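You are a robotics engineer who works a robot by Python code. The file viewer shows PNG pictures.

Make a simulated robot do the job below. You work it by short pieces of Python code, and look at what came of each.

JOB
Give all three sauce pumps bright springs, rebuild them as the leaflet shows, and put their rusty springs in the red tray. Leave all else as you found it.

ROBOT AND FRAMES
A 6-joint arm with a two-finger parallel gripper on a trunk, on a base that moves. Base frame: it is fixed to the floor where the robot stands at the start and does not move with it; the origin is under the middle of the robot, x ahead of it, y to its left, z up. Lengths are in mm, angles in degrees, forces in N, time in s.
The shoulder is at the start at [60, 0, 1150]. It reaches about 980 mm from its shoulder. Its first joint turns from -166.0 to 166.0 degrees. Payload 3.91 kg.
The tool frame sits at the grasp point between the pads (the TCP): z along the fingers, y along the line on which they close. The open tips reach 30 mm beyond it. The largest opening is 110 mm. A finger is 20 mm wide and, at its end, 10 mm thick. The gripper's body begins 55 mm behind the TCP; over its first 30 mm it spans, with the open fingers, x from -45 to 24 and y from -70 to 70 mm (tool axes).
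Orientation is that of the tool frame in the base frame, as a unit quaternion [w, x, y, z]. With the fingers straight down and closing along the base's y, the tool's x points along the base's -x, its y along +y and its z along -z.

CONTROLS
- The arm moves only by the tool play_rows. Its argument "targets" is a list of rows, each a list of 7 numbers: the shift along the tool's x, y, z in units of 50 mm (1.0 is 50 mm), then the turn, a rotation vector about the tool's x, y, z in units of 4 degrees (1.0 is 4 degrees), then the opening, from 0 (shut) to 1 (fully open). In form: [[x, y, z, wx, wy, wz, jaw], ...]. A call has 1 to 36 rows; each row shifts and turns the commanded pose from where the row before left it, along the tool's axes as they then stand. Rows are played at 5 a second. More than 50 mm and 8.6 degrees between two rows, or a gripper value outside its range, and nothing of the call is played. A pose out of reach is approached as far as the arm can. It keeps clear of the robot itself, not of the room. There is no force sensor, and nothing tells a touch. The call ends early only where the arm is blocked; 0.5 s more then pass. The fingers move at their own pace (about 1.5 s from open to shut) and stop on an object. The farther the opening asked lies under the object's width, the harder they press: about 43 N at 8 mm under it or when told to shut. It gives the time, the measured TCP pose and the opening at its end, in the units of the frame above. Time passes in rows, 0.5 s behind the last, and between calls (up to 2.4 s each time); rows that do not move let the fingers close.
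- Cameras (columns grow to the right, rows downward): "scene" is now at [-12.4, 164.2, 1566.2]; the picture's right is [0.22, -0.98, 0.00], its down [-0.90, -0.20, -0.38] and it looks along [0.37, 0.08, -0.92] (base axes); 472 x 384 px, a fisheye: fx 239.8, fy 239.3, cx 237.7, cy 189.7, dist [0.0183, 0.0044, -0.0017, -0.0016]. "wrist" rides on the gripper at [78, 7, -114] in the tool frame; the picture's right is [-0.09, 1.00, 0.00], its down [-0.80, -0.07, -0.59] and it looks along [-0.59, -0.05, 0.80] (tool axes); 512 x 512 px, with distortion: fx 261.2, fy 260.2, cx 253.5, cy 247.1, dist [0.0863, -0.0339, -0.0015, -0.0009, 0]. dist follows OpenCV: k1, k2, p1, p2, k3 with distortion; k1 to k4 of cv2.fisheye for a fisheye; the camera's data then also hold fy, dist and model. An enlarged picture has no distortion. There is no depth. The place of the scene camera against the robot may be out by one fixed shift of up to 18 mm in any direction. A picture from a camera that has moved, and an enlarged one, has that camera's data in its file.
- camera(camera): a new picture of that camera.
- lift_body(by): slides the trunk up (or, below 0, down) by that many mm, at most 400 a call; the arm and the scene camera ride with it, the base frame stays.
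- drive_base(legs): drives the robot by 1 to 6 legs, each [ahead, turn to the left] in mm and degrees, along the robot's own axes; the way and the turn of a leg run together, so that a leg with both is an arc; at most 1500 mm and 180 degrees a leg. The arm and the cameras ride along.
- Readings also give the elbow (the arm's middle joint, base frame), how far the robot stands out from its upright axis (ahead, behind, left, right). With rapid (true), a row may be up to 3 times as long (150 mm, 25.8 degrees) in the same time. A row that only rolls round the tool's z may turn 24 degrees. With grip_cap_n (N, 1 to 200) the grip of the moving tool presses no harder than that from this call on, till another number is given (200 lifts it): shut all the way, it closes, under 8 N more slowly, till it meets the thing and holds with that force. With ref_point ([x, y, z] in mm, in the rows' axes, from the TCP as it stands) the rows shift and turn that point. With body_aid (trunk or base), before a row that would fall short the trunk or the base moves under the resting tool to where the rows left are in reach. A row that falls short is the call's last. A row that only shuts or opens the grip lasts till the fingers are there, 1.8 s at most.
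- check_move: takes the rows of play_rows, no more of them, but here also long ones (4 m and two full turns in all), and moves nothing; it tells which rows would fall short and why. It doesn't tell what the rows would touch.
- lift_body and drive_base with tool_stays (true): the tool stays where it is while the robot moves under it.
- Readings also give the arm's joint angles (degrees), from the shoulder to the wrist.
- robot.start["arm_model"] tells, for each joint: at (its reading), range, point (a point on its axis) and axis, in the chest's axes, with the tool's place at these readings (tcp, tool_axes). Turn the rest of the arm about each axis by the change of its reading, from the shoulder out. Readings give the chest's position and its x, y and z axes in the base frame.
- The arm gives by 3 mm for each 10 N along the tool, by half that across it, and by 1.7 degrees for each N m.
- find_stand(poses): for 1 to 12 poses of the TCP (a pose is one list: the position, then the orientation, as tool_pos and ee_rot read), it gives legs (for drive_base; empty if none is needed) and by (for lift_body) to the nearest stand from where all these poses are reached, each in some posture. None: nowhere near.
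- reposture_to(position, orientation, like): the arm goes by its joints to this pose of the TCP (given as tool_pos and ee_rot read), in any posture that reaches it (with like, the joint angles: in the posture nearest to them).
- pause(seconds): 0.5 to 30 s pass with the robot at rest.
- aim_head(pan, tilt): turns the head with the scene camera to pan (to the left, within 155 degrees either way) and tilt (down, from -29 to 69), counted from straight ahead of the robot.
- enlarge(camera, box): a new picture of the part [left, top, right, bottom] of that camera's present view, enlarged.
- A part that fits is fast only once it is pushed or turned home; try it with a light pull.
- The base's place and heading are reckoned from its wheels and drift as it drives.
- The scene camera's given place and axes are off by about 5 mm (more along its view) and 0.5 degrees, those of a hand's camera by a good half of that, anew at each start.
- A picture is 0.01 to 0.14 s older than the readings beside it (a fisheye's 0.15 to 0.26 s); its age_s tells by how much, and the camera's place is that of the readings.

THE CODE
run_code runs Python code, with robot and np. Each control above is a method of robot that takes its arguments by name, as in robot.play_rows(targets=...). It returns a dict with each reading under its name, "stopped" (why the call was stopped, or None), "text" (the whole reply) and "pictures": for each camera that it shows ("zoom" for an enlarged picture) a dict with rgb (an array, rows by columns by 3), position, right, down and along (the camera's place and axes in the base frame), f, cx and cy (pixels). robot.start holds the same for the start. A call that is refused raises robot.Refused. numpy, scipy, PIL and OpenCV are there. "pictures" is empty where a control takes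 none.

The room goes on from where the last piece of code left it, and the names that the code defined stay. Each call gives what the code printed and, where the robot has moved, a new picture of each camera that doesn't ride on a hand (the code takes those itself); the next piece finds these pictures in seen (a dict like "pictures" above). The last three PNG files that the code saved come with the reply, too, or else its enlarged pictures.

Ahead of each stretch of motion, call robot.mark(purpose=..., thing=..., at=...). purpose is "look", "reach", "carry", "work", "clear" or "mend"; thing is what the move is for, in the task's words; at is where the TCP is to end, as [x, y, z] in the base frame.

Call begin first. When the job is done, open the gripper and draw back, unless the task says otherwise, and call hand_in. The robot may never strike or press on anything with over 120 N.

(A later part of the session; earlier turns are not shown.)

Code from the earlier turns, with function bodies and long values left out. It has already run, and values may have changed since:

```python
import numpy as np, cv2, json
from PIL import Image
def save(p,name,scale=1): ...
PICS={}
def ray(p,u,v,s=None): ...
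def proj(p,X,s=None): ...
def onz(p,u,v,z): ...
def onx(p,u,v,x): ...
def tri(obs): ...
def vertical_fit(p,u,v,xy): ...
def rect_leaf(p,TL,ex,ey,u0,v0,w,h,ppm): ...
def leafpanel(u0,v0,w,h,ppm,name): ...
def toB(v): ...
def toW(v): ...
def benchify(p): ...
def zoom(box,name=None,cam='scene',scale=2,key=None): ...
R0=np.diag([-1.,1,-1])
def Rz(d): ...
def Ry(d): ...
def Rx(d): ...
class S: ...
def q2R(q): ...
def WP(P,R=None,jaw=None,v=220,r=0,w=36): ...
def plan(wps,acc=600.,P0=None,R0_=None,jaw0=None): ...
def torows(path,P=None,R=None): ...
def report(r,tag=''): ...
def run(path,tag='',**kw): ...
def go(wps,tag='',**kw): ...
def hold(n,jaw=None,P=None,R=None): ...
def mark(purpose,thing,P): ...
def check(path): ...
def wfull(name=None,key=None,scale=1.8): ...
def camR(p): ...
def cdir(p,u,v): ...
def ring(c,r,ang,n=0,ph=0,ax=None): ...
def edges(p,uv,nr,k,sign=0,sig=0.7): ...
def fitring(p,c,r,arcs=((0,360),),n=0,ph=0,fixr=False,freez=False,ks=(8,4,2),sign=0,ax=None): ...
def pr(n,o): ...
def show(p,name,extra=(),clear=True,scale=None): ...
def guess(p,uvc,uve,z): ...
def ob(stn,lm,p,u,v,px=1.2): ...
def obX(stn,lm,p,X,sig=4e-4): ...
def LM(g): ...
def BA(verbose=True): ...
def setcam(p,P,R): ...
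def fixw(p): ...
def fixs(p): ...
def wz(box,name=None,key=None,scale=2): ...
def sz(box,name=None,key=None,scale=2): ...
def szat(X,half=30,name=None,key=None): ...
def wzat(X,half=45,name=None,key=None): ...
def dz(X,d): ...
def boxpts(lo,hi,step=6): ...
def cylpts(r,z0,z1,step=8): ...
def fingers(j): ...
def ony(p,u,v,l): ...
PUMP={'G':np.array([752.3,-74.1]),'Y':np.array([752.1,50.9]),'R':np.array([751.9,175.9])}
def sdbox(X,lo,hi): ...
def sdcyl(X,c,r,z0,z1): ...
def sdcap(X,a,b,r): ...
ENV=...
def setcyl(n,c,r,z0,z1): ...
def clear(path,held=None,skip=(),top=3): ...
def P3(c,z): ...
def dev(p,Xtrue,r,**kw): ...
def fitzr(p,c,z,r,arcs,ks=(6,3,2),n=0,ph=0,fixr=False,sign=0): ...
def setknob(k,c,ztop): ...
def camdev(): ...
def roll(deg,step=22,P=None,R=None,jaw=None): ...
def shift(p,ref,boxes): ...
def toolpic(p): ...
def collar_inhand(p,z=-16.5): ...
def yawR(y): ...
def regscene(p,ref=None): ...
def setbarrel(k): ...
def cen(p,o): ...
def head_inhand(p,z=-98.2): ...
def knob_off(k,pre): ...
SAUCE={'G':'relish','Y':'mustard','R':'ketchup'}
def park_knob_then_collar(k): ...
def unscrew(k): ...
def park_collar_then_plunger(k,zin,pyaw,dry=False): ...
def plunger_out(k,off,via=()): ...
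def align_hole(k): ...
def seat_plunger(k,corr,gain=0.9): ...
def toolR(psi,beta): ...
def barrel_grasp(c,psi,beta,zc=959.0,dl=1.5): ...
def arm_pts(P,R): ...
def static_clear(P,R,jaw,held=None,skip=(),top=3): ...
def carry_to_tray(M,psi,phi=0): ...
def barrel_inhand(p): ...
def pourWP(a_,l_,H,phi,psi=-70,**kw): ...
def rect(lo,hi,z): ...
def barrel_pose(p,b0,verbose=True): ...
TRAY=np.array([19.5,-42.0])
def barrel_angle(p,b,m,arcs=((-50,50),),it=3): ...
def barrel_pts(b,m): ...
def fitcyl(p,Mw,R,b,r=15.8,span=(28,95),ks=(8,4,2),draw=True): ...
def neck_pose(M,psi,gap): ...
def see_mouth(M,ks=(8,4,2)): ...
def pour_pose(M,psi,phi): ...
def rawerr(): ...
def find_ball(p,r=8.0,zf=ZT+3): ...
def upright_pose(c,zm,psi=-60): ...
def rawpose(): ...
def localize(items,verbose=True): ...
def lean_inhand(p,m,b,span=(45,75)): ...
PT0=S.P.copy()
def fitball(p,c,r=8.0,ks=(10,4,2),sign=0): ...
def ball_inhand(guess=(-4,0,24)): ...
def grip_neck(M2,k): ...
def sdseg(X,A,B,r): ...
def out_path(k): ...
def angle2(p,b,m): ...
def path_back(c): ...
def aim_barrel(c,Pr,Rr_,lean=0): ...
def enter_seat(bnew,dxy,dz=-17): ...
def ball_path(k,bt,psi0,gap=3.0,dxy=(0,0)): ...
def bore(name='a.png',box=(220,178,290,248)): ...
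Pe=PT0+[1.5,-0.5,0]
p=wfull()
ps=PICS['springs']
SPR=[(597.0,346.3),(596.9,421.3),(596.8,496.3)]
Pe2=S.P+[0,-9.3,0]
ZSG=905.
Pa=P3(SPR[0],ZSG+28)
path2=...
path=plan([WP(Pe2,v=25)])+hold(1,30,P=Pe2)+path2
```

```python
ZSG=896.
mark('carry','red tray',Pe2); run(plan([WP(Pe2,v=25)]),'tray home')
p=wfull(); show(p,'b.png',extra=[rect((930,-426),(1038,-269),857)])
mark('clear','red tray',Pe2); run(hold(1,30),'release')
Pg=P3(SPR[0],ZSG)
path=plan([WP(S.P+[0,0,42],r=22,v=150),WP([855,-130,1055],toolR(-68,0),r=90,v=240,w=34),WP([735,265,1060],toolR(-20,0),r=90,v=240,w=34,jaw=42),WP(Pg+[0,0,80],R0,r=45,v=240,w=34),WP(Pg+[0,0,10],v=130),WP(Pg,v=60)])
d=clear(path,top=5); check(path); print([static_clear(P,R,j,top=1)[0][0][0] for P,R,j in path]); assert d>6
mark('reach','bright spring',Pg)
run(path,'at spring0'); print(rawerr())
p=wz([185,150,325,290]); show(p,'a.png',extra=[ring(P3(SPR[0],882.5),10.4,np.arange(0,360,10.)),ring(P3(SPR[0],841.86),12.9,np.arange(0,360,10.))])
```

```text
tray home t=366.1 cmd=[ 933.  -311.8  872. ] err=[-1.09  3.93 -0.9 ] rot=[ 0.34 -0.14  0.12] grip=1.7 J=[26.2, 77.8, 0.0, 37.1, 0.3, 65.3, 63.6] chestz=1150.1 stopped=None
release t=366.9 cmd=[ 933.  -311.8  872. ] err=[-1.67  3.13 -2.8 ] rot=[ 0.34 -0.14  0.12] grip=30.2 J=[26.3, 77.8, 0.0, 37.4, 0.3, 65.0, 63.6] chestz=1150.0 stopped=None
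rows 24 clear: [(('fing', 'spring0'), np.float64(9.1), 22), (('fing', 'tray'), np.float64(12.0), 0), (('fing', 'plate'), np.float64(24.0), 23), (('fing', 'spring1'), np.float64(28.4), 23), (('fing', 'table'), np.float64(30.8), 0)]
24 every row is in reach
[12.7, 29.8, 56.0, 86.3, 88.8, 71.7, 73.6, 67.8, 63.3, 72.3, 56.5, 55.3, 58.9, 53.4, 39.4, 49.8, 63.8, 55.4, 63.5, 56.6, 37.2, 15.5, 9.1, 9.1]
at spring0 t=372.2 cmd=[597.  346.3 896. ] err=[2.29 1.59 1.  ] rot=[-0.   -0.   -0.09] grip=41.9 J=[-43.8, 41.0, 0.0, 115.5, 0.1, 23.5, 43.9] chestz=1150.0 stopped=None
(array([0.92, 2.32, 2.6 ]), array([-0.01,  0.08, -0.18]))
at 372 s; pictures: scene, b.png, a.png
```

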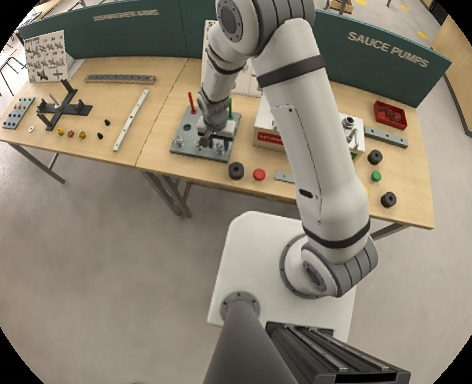

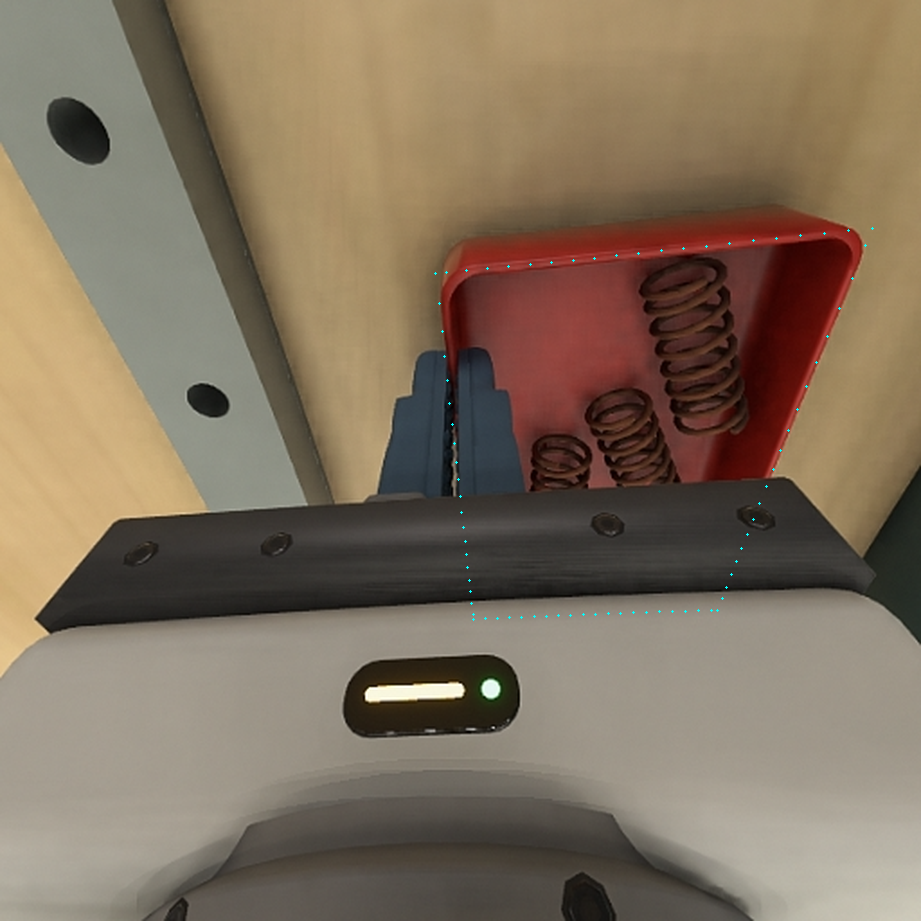

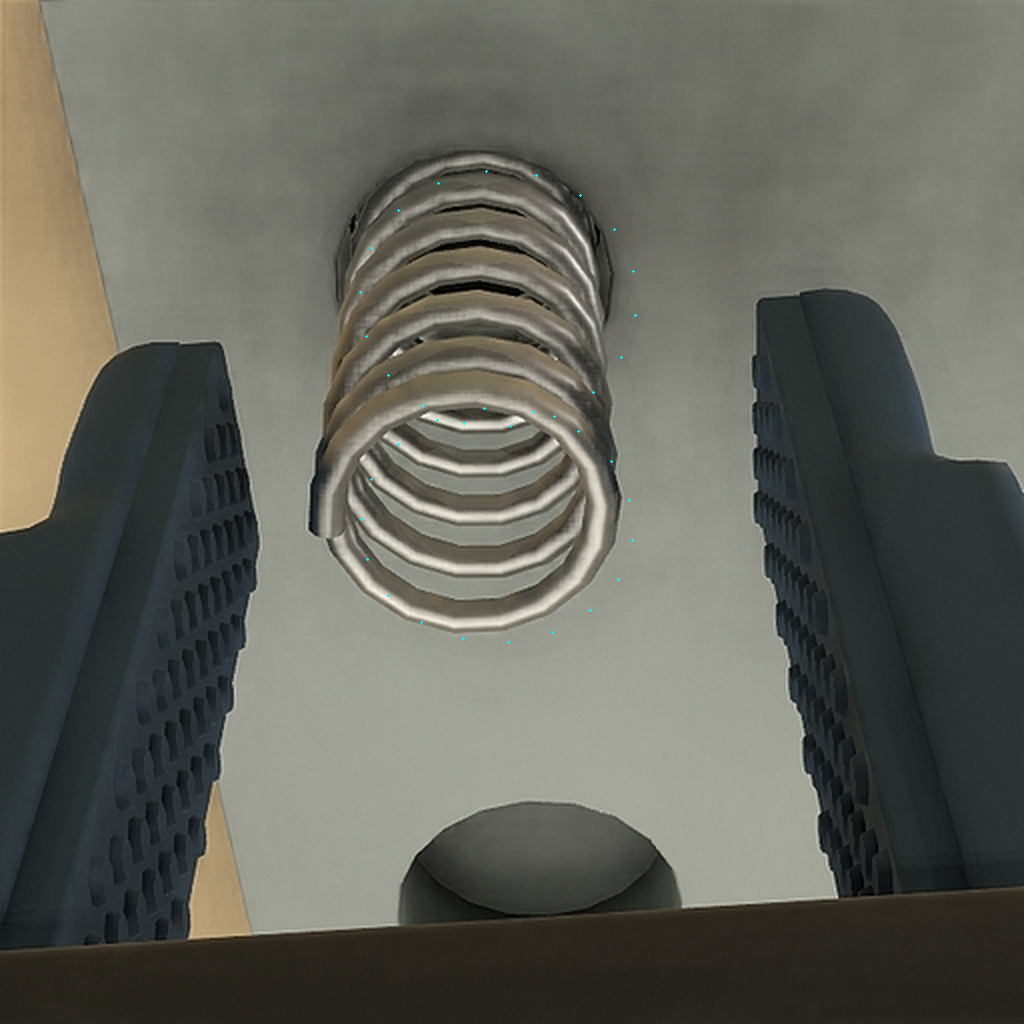

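```python
def spring_fit(p,c,ztop,draw=True):
    """side outlines of an upright spring: centre line and lean from the coils' outer edges"""
    o=fitring(p,P3(c,ztop-2.2),11.75,arcs=((-80,80),),ks=(22,8,3),fixr=True,sign=1); pr('top coil',o); return o['c']
c_=spring_fit(p,np.array(SPR[0])+[-1,-2.4],882.5); show(p,'b.png')
Pg=S.P+[-1.0,-2.4,-1.2]
run([(Pg,R0,34),(Pg,R0,30),(Pg,R0,17)],'grip spring'); print(rawerr())
p=wz([185,150,325,290]); show(p,'a.png'); PICS['springgrip']=p
```

```text
top coil [594.57 344.64 880.3 ] r=11.75 ph=0.0 med=0.78 ok=0.69
grip spring t=373.4 cmd=[596.  343.9 894.8] err=[2.97 3.43 2.  ] rot=[ 0.    0.   -0.09] grip=23.2 J=[-43.7, 41.0, 0.0, 115.9, 0.1, 23.2, 43.9] chestz=1150.0 stopped=None
(array([1.85, 3.29, 3.4 ]), array([ 0.03,  0.11, -0.1 ]))
at 373 s; pictures: scene, b.png, a.png
```

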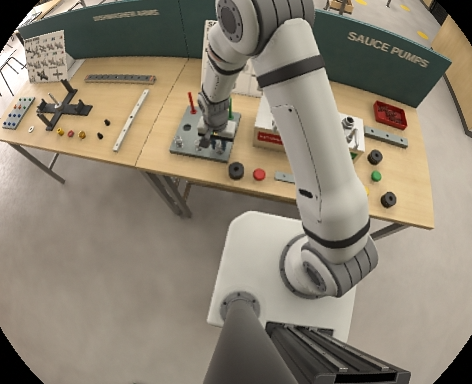

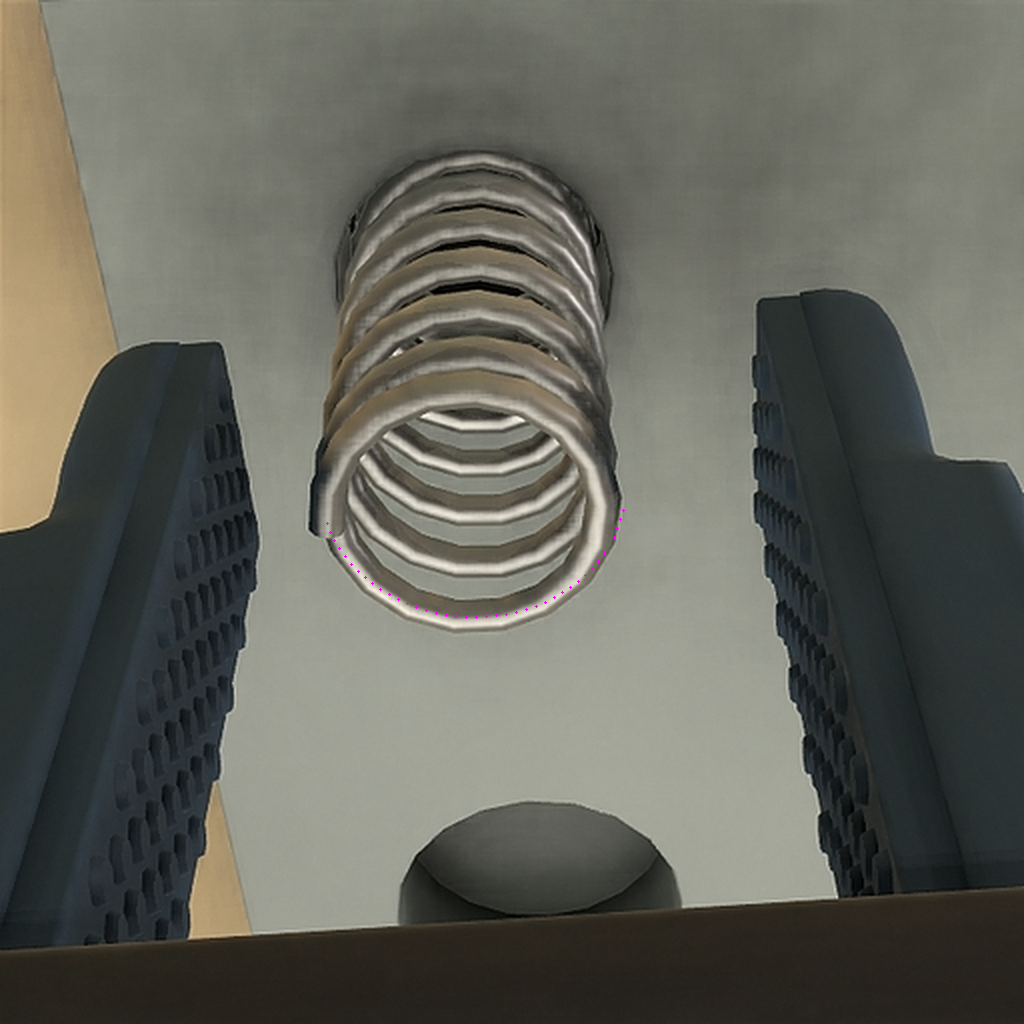

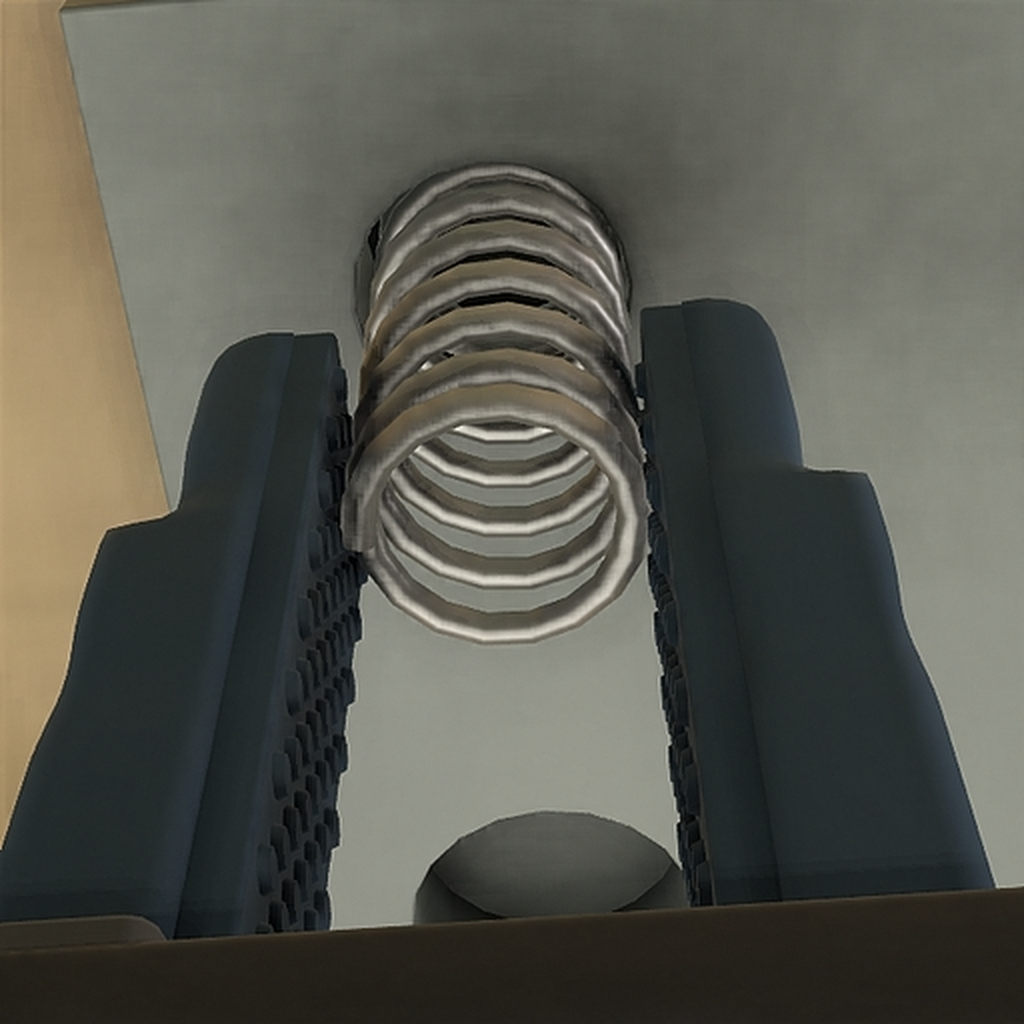

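```python
def tube(r,z0,z1): 
    a=np.radians(np.arange(0,360,30)); return np.array([[r*np.cos(t),r*np.sin(t),z] for z in np.linspace(z0,z1,8) for t in a])
SPH=tube(11.8,14,74); ENV.pop('spring0')
def spring_path(k,dxy=(0,0)):
    c=np.array(PUMP[k])+dxy; Pd=P3(c,1053.)
    w=[WP(S.P+[0,0,22],v=70),WP(S.P+[0,0,75],v=200,r=40)]
    if k=='R': w+=[WP([700,295,1068],r=70,v=240)]
    else: w+=[WP([745,285,1072],r=70,v=240)]
    w+=[WP(Pd+[0,0,22],r=14,v=240),WP(Pd,v=50)]
    return plan(w),Pd
path,Pd=spring_path('R',(0.3,-0.8))
clear(path[2:],held=(SPH,23),top=5,skip=(('held','plate'),('held','table'))); check(path)
print([static_clear(P,R,23,held=SPH,top=1)[0][0] for P,R,j in path])
```

```text
rows 11 clear: [(('held', 'barrelR'), np.float64(6.3), 10), (('held', 'box'), np.float64(36.3), 10), (('fing', 'spring1'), np.float64(44.9), 0), (('held', 'spoutR'), np.float64(45.7), 7), (('fing', 'spoutR'), np.float64(45.8), 6)]
13 every row is in reach
[(-8.9, 'held', 'plate'), (4.9, 'held', 'plate'), (33.1, 'held', 'plate'), (65.6, 'held', 'plate'), (72.4, 'fing', 'box'), (59.2, 'held', 'box'), (52.5, 'held', 'box'), (53.0, 'held', 'box'), (28.5, 'held', 'barrelR'), (27.2, 'held', 'barrelR'), (22.2, 'held', 'barrelR'), (14.6, 'held', 'barrelR'), (6.3, 'held', 'barrelR')]
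at 373 s; pictures: scene
```

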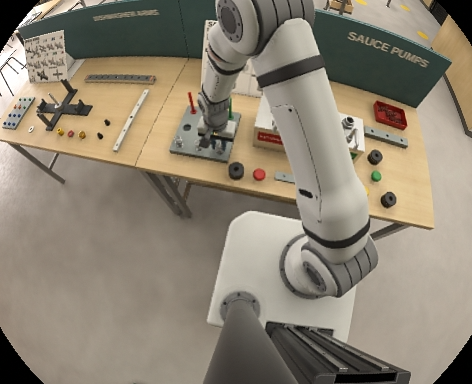

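```python
mark('carry','bright spring of the ketchup pump',P3(PUMP['R'],1007))
run(path,'spring over R'); print(rawerr())
p=wz([195,125,315,245]); PICS['sprR']=p
o=fitring(p,P3(PUMP['R'],957.5),20.5,arcs=((110,250),),ks=(16,6,2),fixr=True); pr('flange',o)
show(p,'a.png',extra=[ring(P3(PUMP['R'],972.7),13.8,np.arange(0,360,6.)),ring(P3(S.P[:2],S.P[2]-73.7),11.75,np.arange(0,360,6.))])
ps=regscene(szat(P3(PUMP['R'],990),20)); show(ps,'b.png',extra=[ring(P3(PUMP['R'],972.7),13.8,np.arange(0,360,10.)),ring(P3(PUMP['R'],S.P[2]-73.7),11.75,np.arange(0,360,10.))])
```

```text
spring over R t=376.5 cmd=[ 752.2  175.1 1053. ] err=[0.74 2.16 1.  ] rot=[ 0.1   0.24 -0.09] grip=23.2 J=[-17.4, 28.3, 0.0, 104.9, 0.3, 47.0, 17.4] chestz=1150.0 stopped=None
(array([0.18, 2.31, 1.9 ]), array([ 0.12,  0.25, -0.1 ]))
flange [752.3  174.34 957.5 ] r=20.50 ph=0.0 med=0.21 ok=0.97
at 376 s; pictures: scene, a.png, b.png
```

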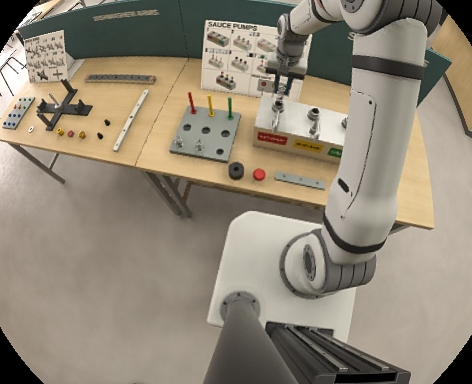

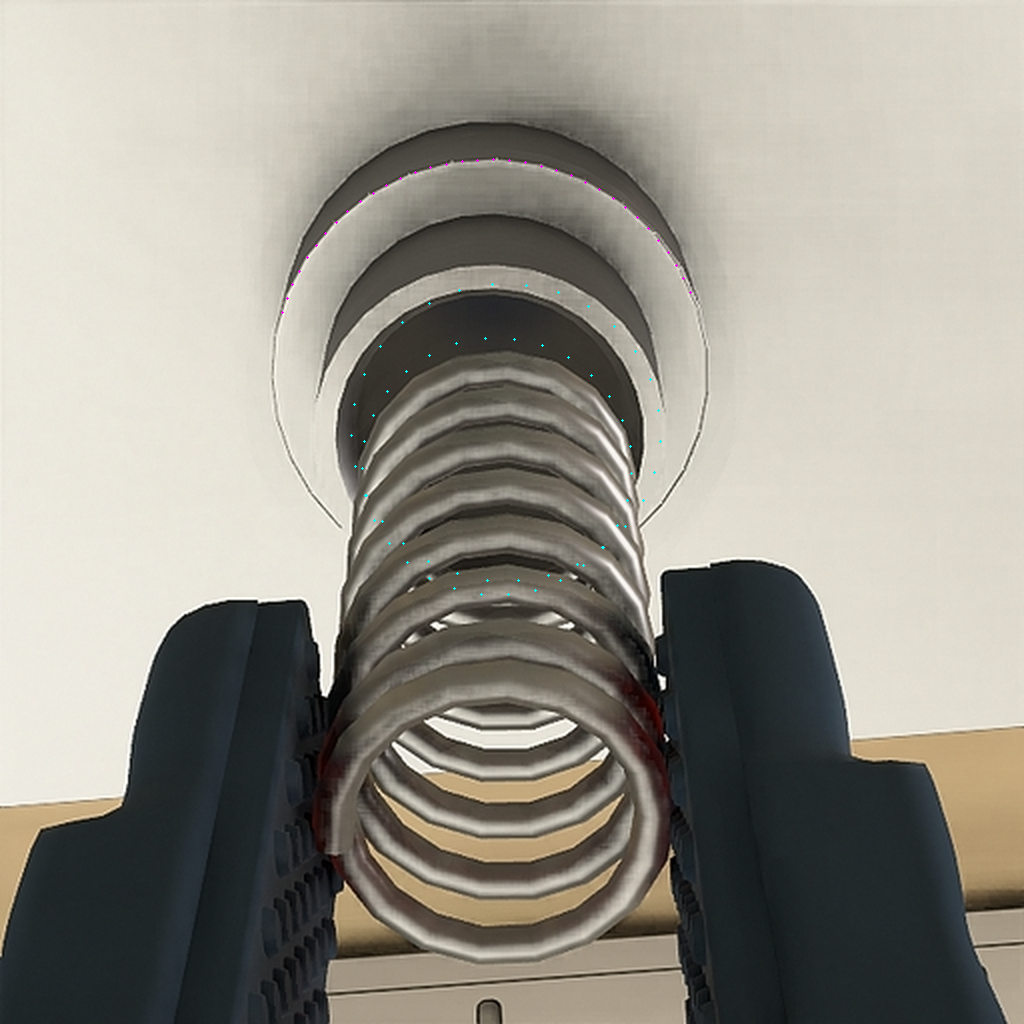

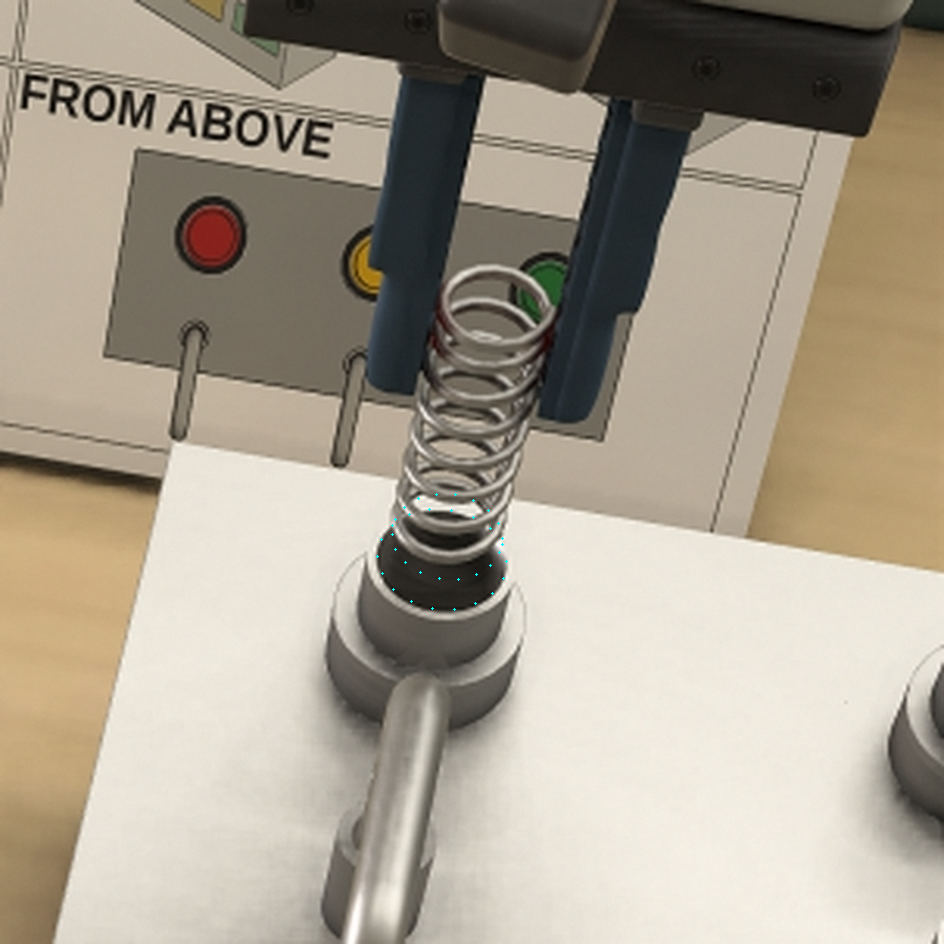

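```python
P=S.P+[0,-0.8,0]
go([WP(P+[0,0,-3],v=25,r=2),WP(P+[0,0,-14],v=35),WP([P[0],P[1],1006.5],v=70)],'spring in R'); print(rawerr())
p=wz([185,150,325,290]); show(p,'a.png')
```

```text
spring in R t=377.8 cmd=[ 752.2  174.3 1006.5] err=[0.4  1.99 0.7 ] rot=[ 0.1   0.24 -0.09] grip=23.2 J=[-17.3, 32.7, 0.0, 106.4, 0.3, 41.1, 17.3] chestz=1150.0 stopped=None
(array([0.29, 1.81, 0.4 ]), array([ 0.12,  0.26, -0.17]))
at 378 s; pictures: scene, a.png
```

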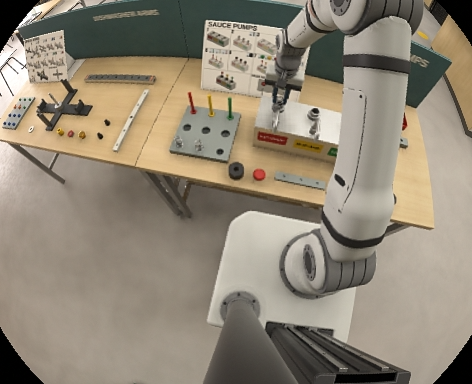

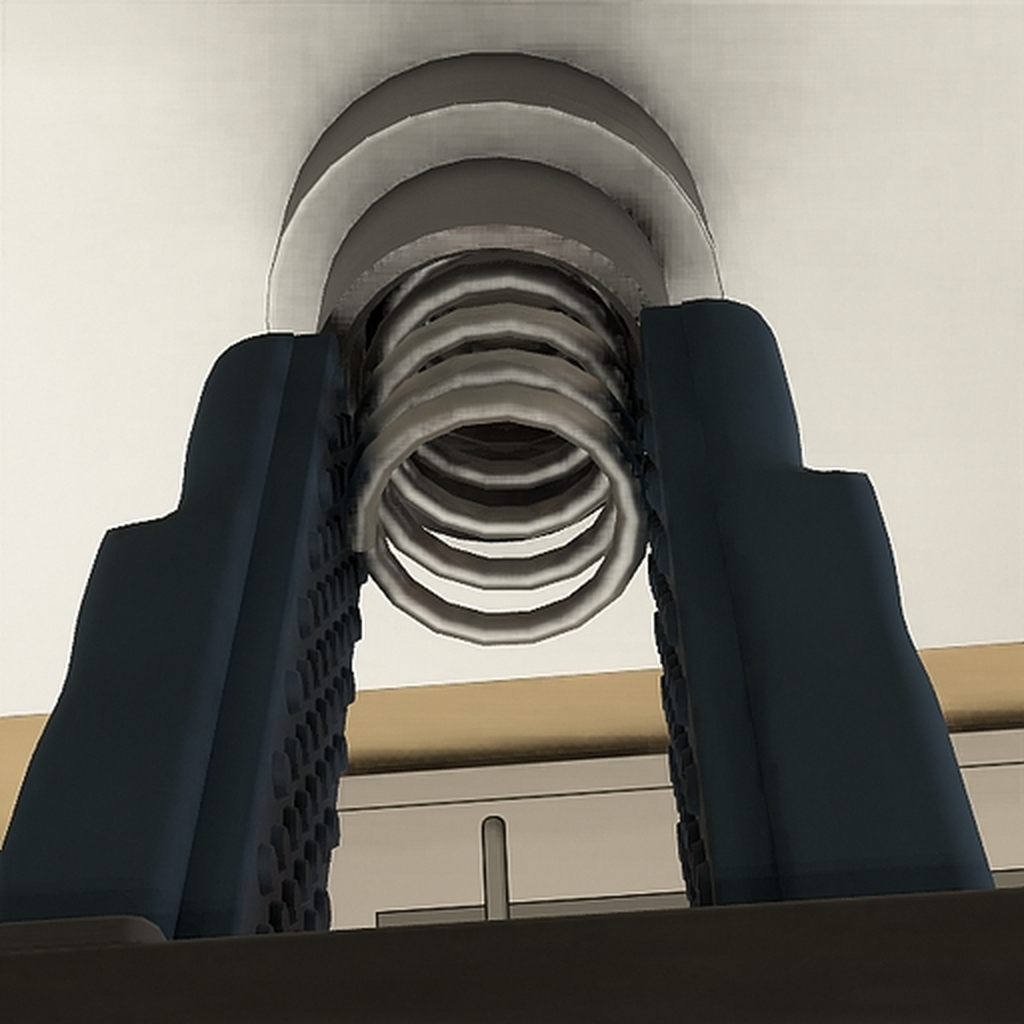

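```python
mark('clear','bright spring of the ketchup pump',S.P)
run(hold(1,42),'drop spring R')
p=wz([195,150,315,270]); im=p['rgb'].astype(float); Image.fromarray((255*(im/255)**0.6).astype(np.uint8)).resize((900,900),Image.LANCZOS).save('b.png')
def to_spring(i,k,off=(-1.5,-2.0,-1.5)):
    Pg=P3(SPR[i],ZSG)+off
    w=[WP(S.P+[0,3,16],r=12,v=150)]
    w+=[WP([745,255,1022],r=50,v=240)] if k!='R' else [WP([735,250,1020],r=40,v=240)]
    w+=[WP(Pg+[0,0,70],r=42,v=240),WP(Pg+[0,0,10],v=130),WP(Pg,v=60)]
    return plan(w),Pg
path,Pg=to_spring(1,'R'); d=clear(path,top=5); check(path); print([static_clear(P,R,j,top=1)[0][0][0] for P,R,j in path])
```

```text
drop spring R t=378.6 cmd=[ 752.2  174.3 1006.5] err=[-0.47  2.36  0.5 ] rot=[ 0.21  0.25 -0.09] grip=42.3 J=[-17.3, 32.6, 0.0, 106.6, 0.3, 41.0, 17.3] chestz=1150.0 stopped=None
rows 11 clear: [(('fing', 'spring1'), np.float64(7.0), 9), (('fing', 'barrelR'), np.float64(11.4), 0), (('fing', 'plate'), np.float64(22.5), 10), (('fing', 'spring2'), np.float64(29.6), 10), (('fing', 'box'), np.float64(37.8), 3)]
11 every row is in reach
[18.2, 18.2, 42.2, 41.6, 66.3, 68.9, 51.4, 34.0, 13.9, 7.0, 7.0]
at 379 s; pictures: scene, b.png
```

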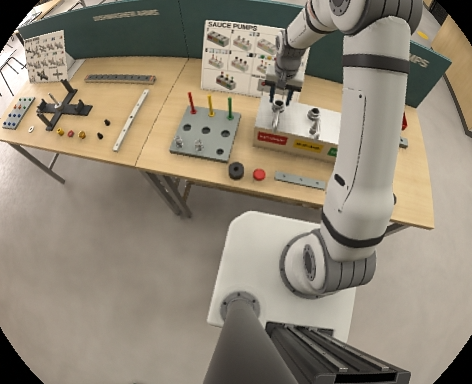

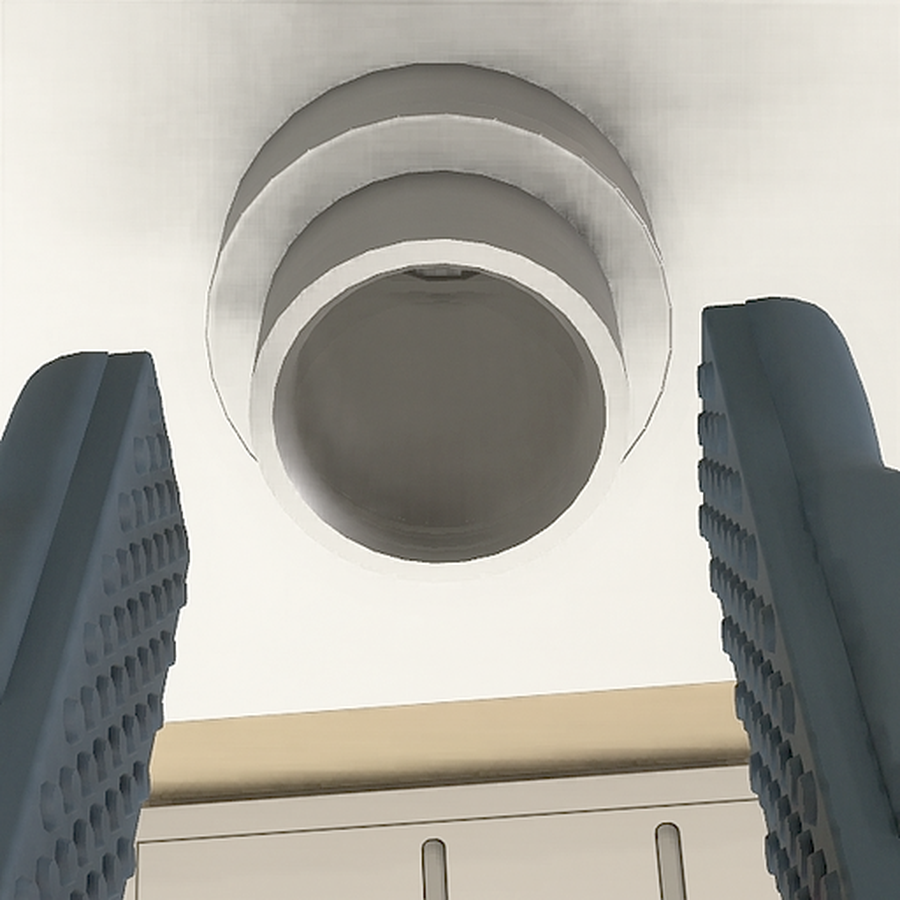

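```python
mark('reach','bright spring',Pg)
run(path,'at spring1'); print(rawerr())
def look_spring(i):
    p=wz([185,150,325,290]); c=np.array(SPR[i])+S.P[:2]-SPR[i]
    show(p,'a.png',extra=[ring(P3(S.P[:2],S.P[2]-14.8),11.75,np.arange(0,360,10.)),ring(P3(S.P[:2],S.P[2]-54.5),12.9,np.arange(0,360,10.))]); return p
p=look_spring(1)
```

```text
at spring1 t=381.2 cmd=[595.4 419.3 894.5] err=[-0.11  3.31 -0.  ] rot=[ 0.1   0.24 -0.09] grip=42.3 J=[-49.9, 45.3, 0.0, 105.6, 0.5, 29.2, 49.6] chestz=1150.0 stopped=None
(array([-0.18,  3.54,  0.9 ]), array([ 0.1 ,  0.25, -0.16]))
at 381 s; pictures: scene, a.png
```

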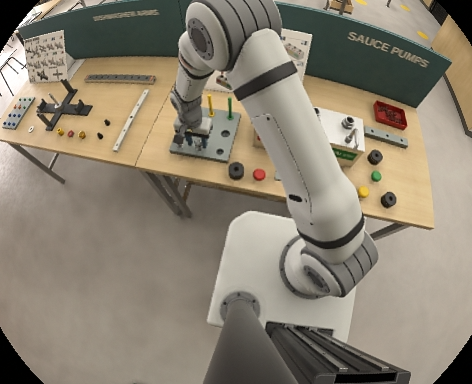

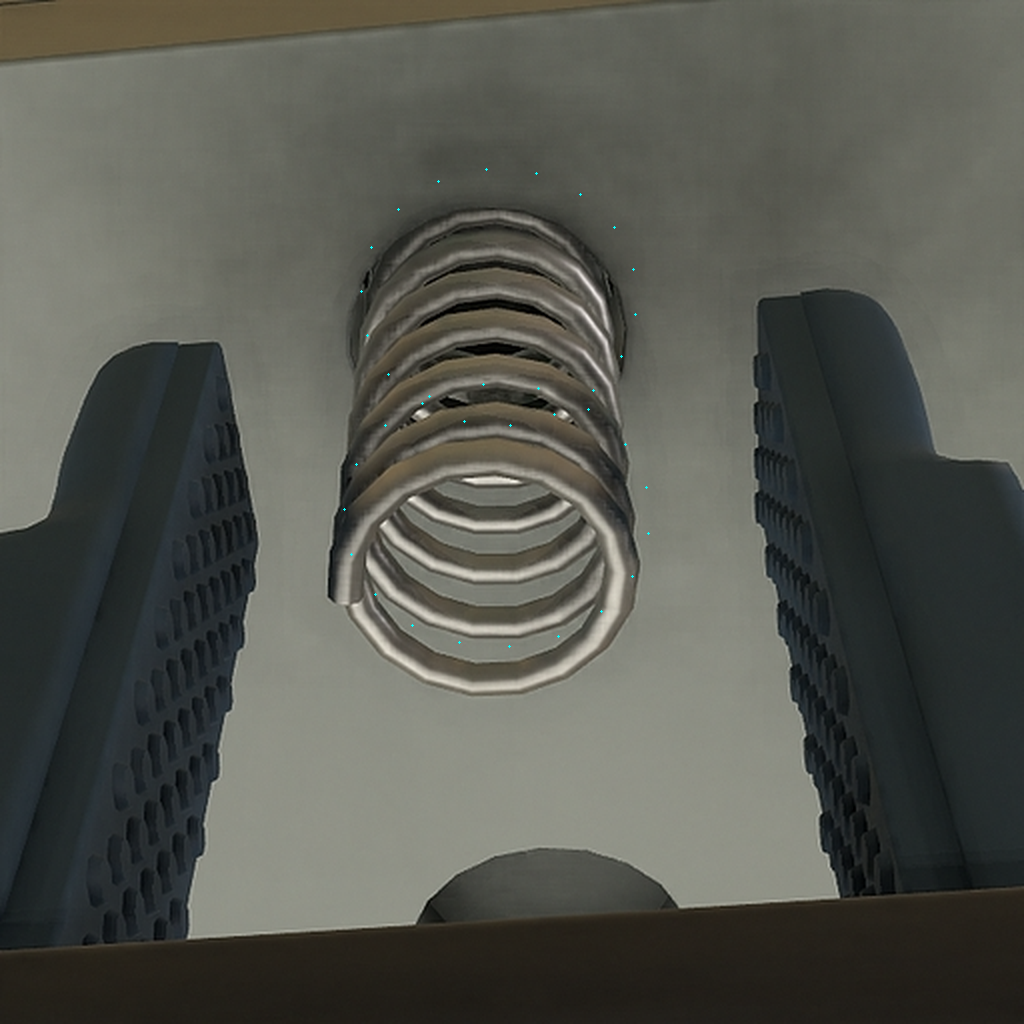

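```python
Pg=S.P+[2.8,-1.3,1.5]
run([(Pg,R0,34),(Pg,R0,30),(Pg,R0,17)],'grip spring'); print(rawerr())
p=wz([185,150,325,290]); show(p,'b.png',extra=[ring(P3(S.P[:2],S.P[2]-14.8),11.75,np.arange(0,360,10.))])
assert 21<S.last['grip_width']<25
ENV.pop('spring1')
path,Pd=spring_path('Y',(0.3,-1.6))
print([static_clear(P,R,23,held=SPH,top=1)[0][0] for P,R,j in path]); check(path)
```

```text
grip spring t=382.4 cmd=[598.2 418.  896. ] err=[0.47 3.13 0.1 ] rot=[ 0.1   0.24 -0.09] grip=23.0 J=[-49.5, 45.2, 0.0, 105.3, 0.6, 29.6, 49.3] chestz=1150.0 stopped=None
(array([-1.1 ,  3.22,  0.5 ]), array([ 0.19,  0.32, -0.15]))
[(-7.0, 'held', 'plate'), (8.5, 'held', 'plate'), (39.3, 'held', 'plate'), (68.3, 'held', 'plate'), (90.1, 'held', 'plate'), (59.1, 'held', 'rodG'), (47.1, 'held', 'rodG'), (54.4, 'held', 'box'), (44.5, 'held', 'barrelR'), (26.5, 'held', 'barrelR'), (27.2, 'held', 'barrelR'), (34.5, 'held', 'barrelY'), (28.1, 'held', 'barrelY'), (22.9, 'held', 'barrelY'), (15.1, 'held', 'barrelY'), (6.3, 'held', 'barrelY')]
16 every row is in reach
at 382 s; pictures: scene, b.png
```

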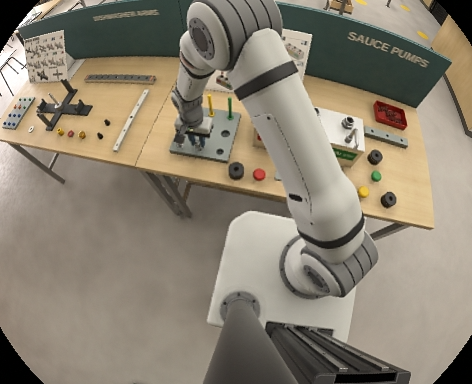

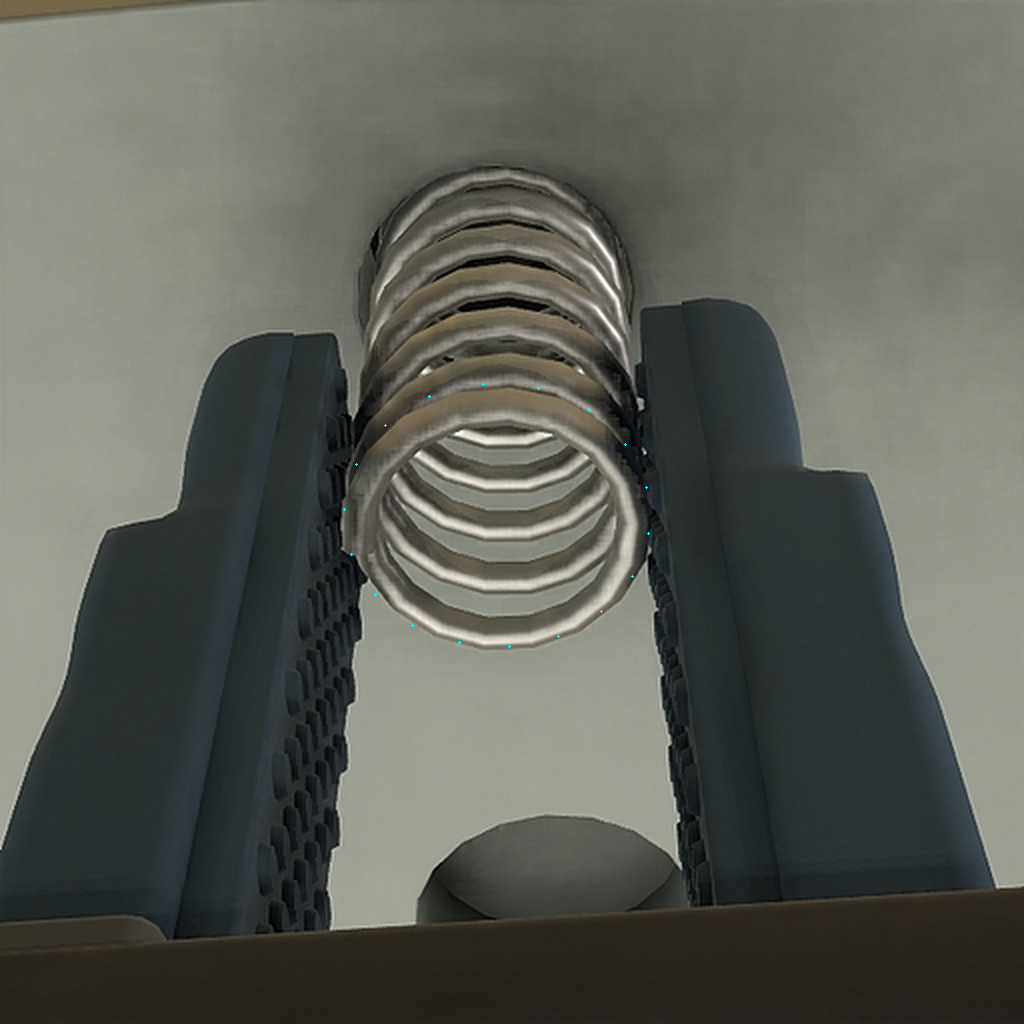

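```python
def over_barrel(k):
    p=wz([195,125,315,245])
    o=fitring(p,P3(PUMP[k],957.5)+[0,-1.2,0],20.5,arcs=((110,250),),ks=(20,6,2),fixr=True); pr('flange',o)
    print('flange - TCP',o['c'][:2]-S.P[:2])
    show(p,'a.png',extra=[ring(P3(S.P[:2],S.P[2]-73.7),11.75,np.arange(0,360,6.))]); return o['c'][:2]-S.P[:2]
mark('carry','bright spring of the mustard pump',P3(PUMP['Y'],1007))
run(path,'spring over Y'); print(rawerr())
dd=over_barrel('Y')
```

```text
spring over Y t=386.0 cmd=[ 752.4   49.3 1053. ] err=[-0.5   3.09 -0.8 ] rot=[ 0.1   0.24 -0.09] grip=23.0 J=[-3.5, 25.8, 0.0, 109.5, 0.2, 44.9, 3.7] chestz=1150.0 stopped=None
(array([-0.84,  3.07,  0.3 ]), array([ 0.07,  0.21, -0.14]))
flange [753.17  48.26 957.5 ] r=20.50 ph=0.0 med=0.31 ok=0.91
flange - TCP [ 0.77 -1.04]
at 386 s; pictures: scene, a.png
```

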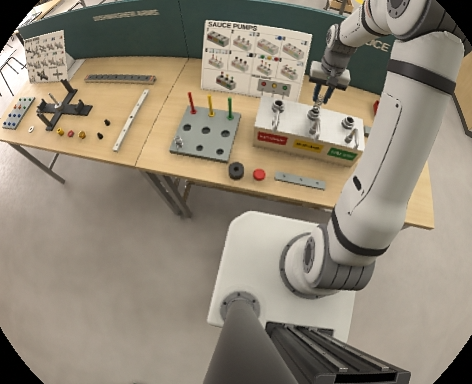

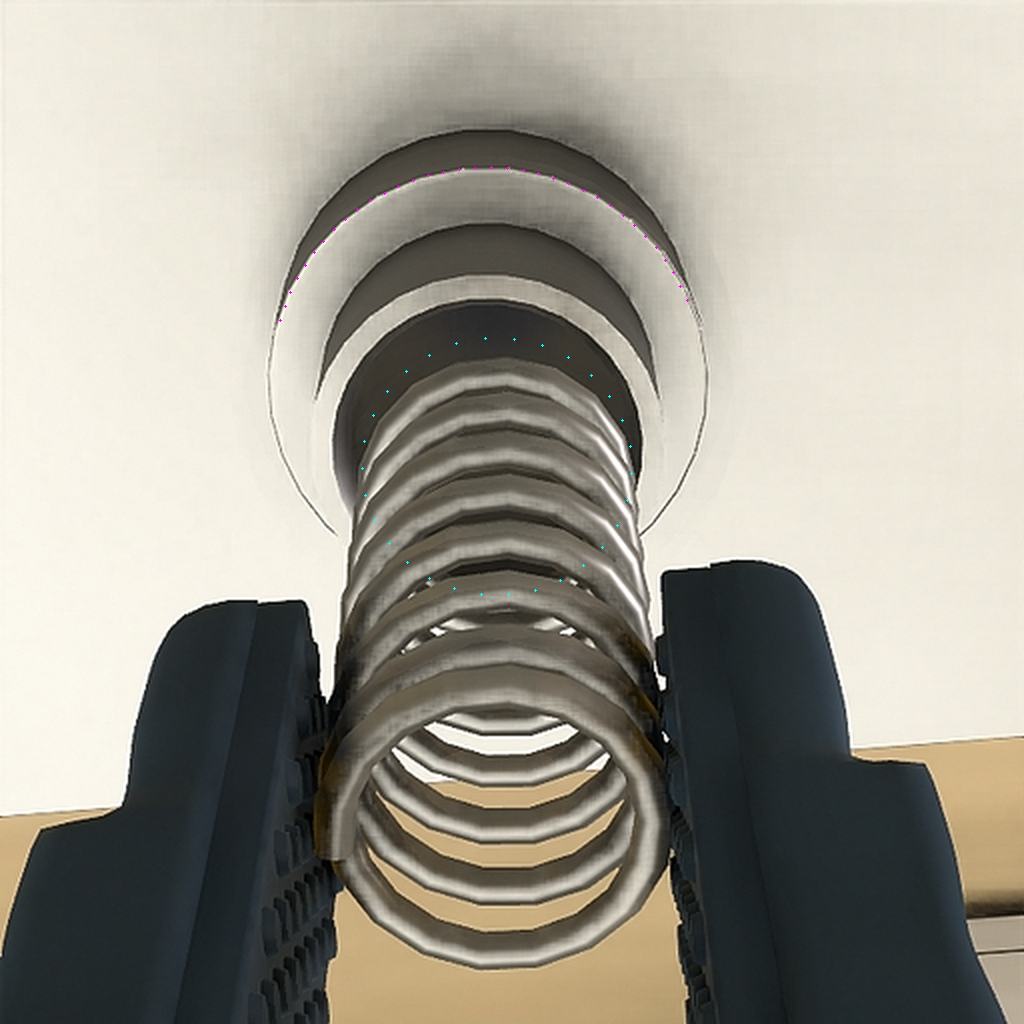

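```python
def insert_spring(k,d):
    P=S.P+[d[0],d[1],0]
    go([WP(P+[0,0,-3],v=25,r=2),WP(P+[0,0,-14],v=35),WP([P[0],P[1],1006.8],v=70)],'spring in '+k); e=rawerr(); print(e)
    p=wz([185,150,325,290]); show(p,'a.png'); return e
def drop_spring(k):
    mark('clear','bright spring of the %s pump'%SAUCE[k],S.P)
    run(hold(1,42),'drop spring '+k)
    p=wz([195,150,315,270]); im=p['rgb'].astype(float); Image.fromarray((255*(im/255)**0.6).astype(np.uint8)).resize((900,900),Image.LANCZOS).save('b.png')
e=insert_spring('Y',(0.2,-1.1))
pp=wz([185,150,325,290]); a_=cv2.cvtColor(pp['rgb'],cv2.COLOR_RGB2GRAY)
```

```text
spring in Y t=387.5 cmd=[ 752.6   48.2 1006.8] err=[ 1.32  0.46 -0.4 ] rot=[ 0.1   0.24 -0.09] grip=23.0 J=[-3.2, 30.4, 0.0, 110.8, 0.2, 39.1, 3.3] chestz=1150.0 stopped=None
(array([1.42, 2.14, 1.  ]), array([ 0.14,  0.19, -0.08]))
at 387 s; pictures: scene, a.png
```

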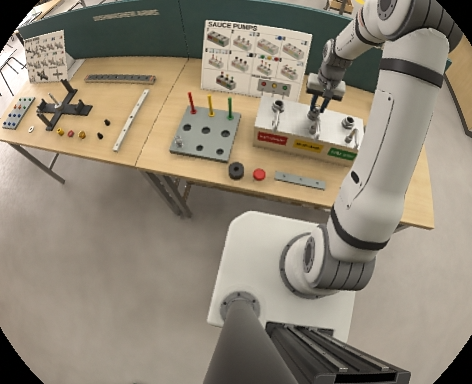

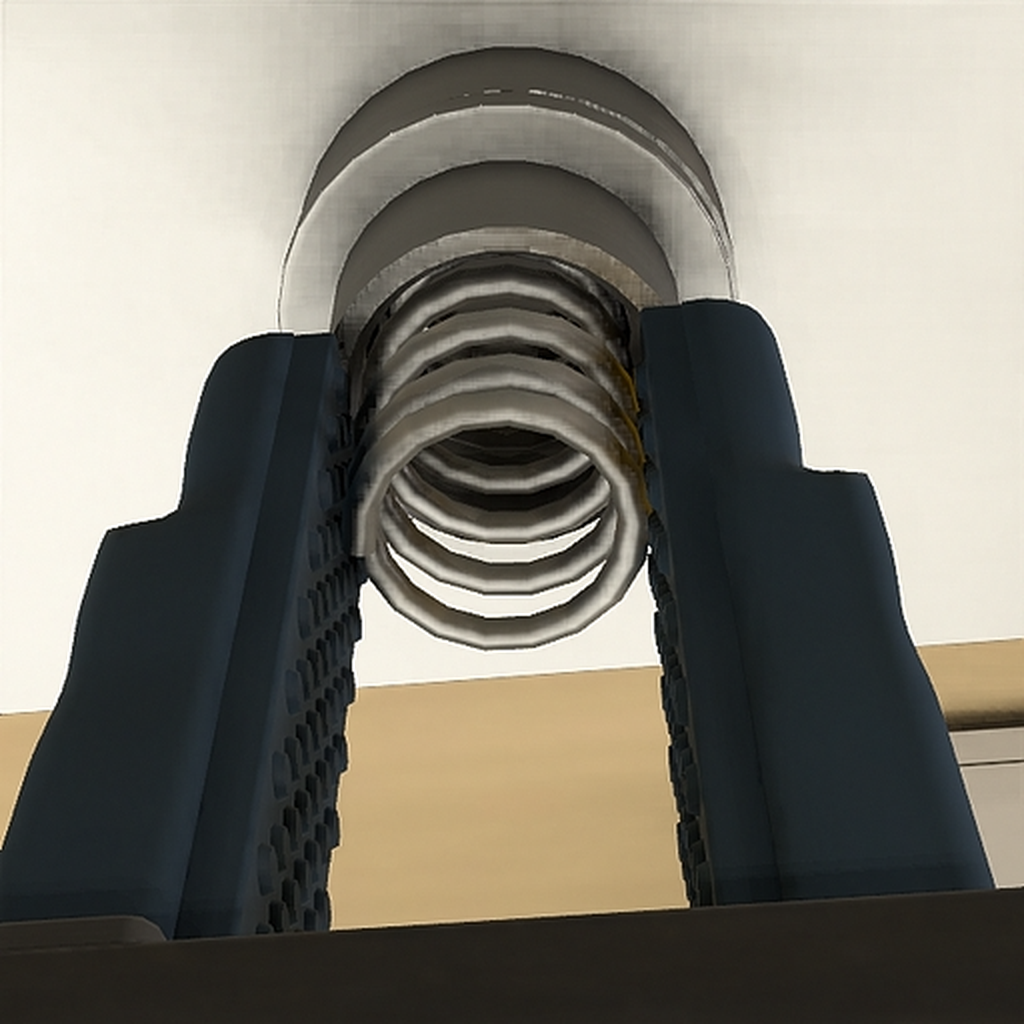

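```python
drop_spring('Y')
path,Pg=to_spring(2,'Y',off=(1.2,-3.2,0)); d=clear(path,top=5); check(path); print([static_clear(P,R,j,top=1)[0][0][0] for P,R,j in path])
```

```text
drop spring Y t=388.3 cmd=[ 752.6   48.2 1006.8] err=[ 1.73  0.43 -0.1 ] rot=[ 0.1   0.24 -0.09] grip=42.1 J=[-3.2, 30.4, 0.0, 110.7, 0.2, 39.1, 3.3] chestz=1150.0 stopped=None
rows 15 clear: [(('fing', 'spring2'), np.float64(5.8), 13), (('fing', 'barrelY'), np.float64(12.1), 0), (('fing', 'barrelR'), np.float64(18.9), 4), (('fing', 'plate'), np.float64(24.0), 14), (('fing', 'box'), np.float64(41.3), 0)]
15 every row is in reach
[18.6, 19.9, 19.7, 19.5, 24.0, 43.7, 47.1, 64.8, 86.3, 67.4, 51.6, 34.9, 14.5, 5.8, 5.8]
at 388 s; pictures: scene, b.png
```

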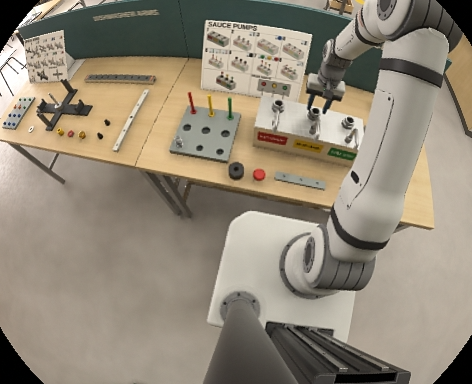

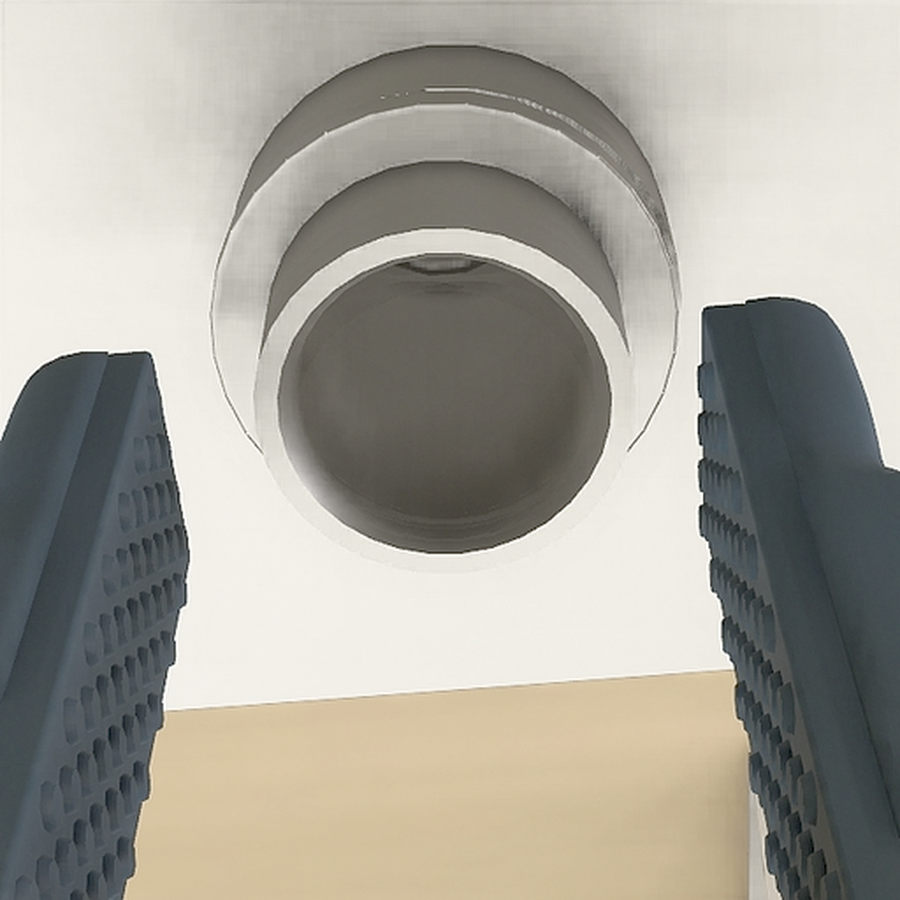

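```python
mark('reach','bright spring',Pg)
run(path,'at spring2'); print(rawerr())
p=look_spring(2)
```

```text
at spring2 t=391.7 cmd=[598.  493.1 896. ] err=[-1.52  2.85  0.4 ] rot=[ 0.1   0.24 -0.09] grip=42.1 J=[-54.3, 50.5, 0.0, 92.6, 0.5, 37.0, 54.2] chestz=1150.0 stopped=None
(array([-1.  ,  3.78,  2.2 ]), array([ 0.11,  0.34, -0.03]))
at 392 s; pictures: scene, a.png
```

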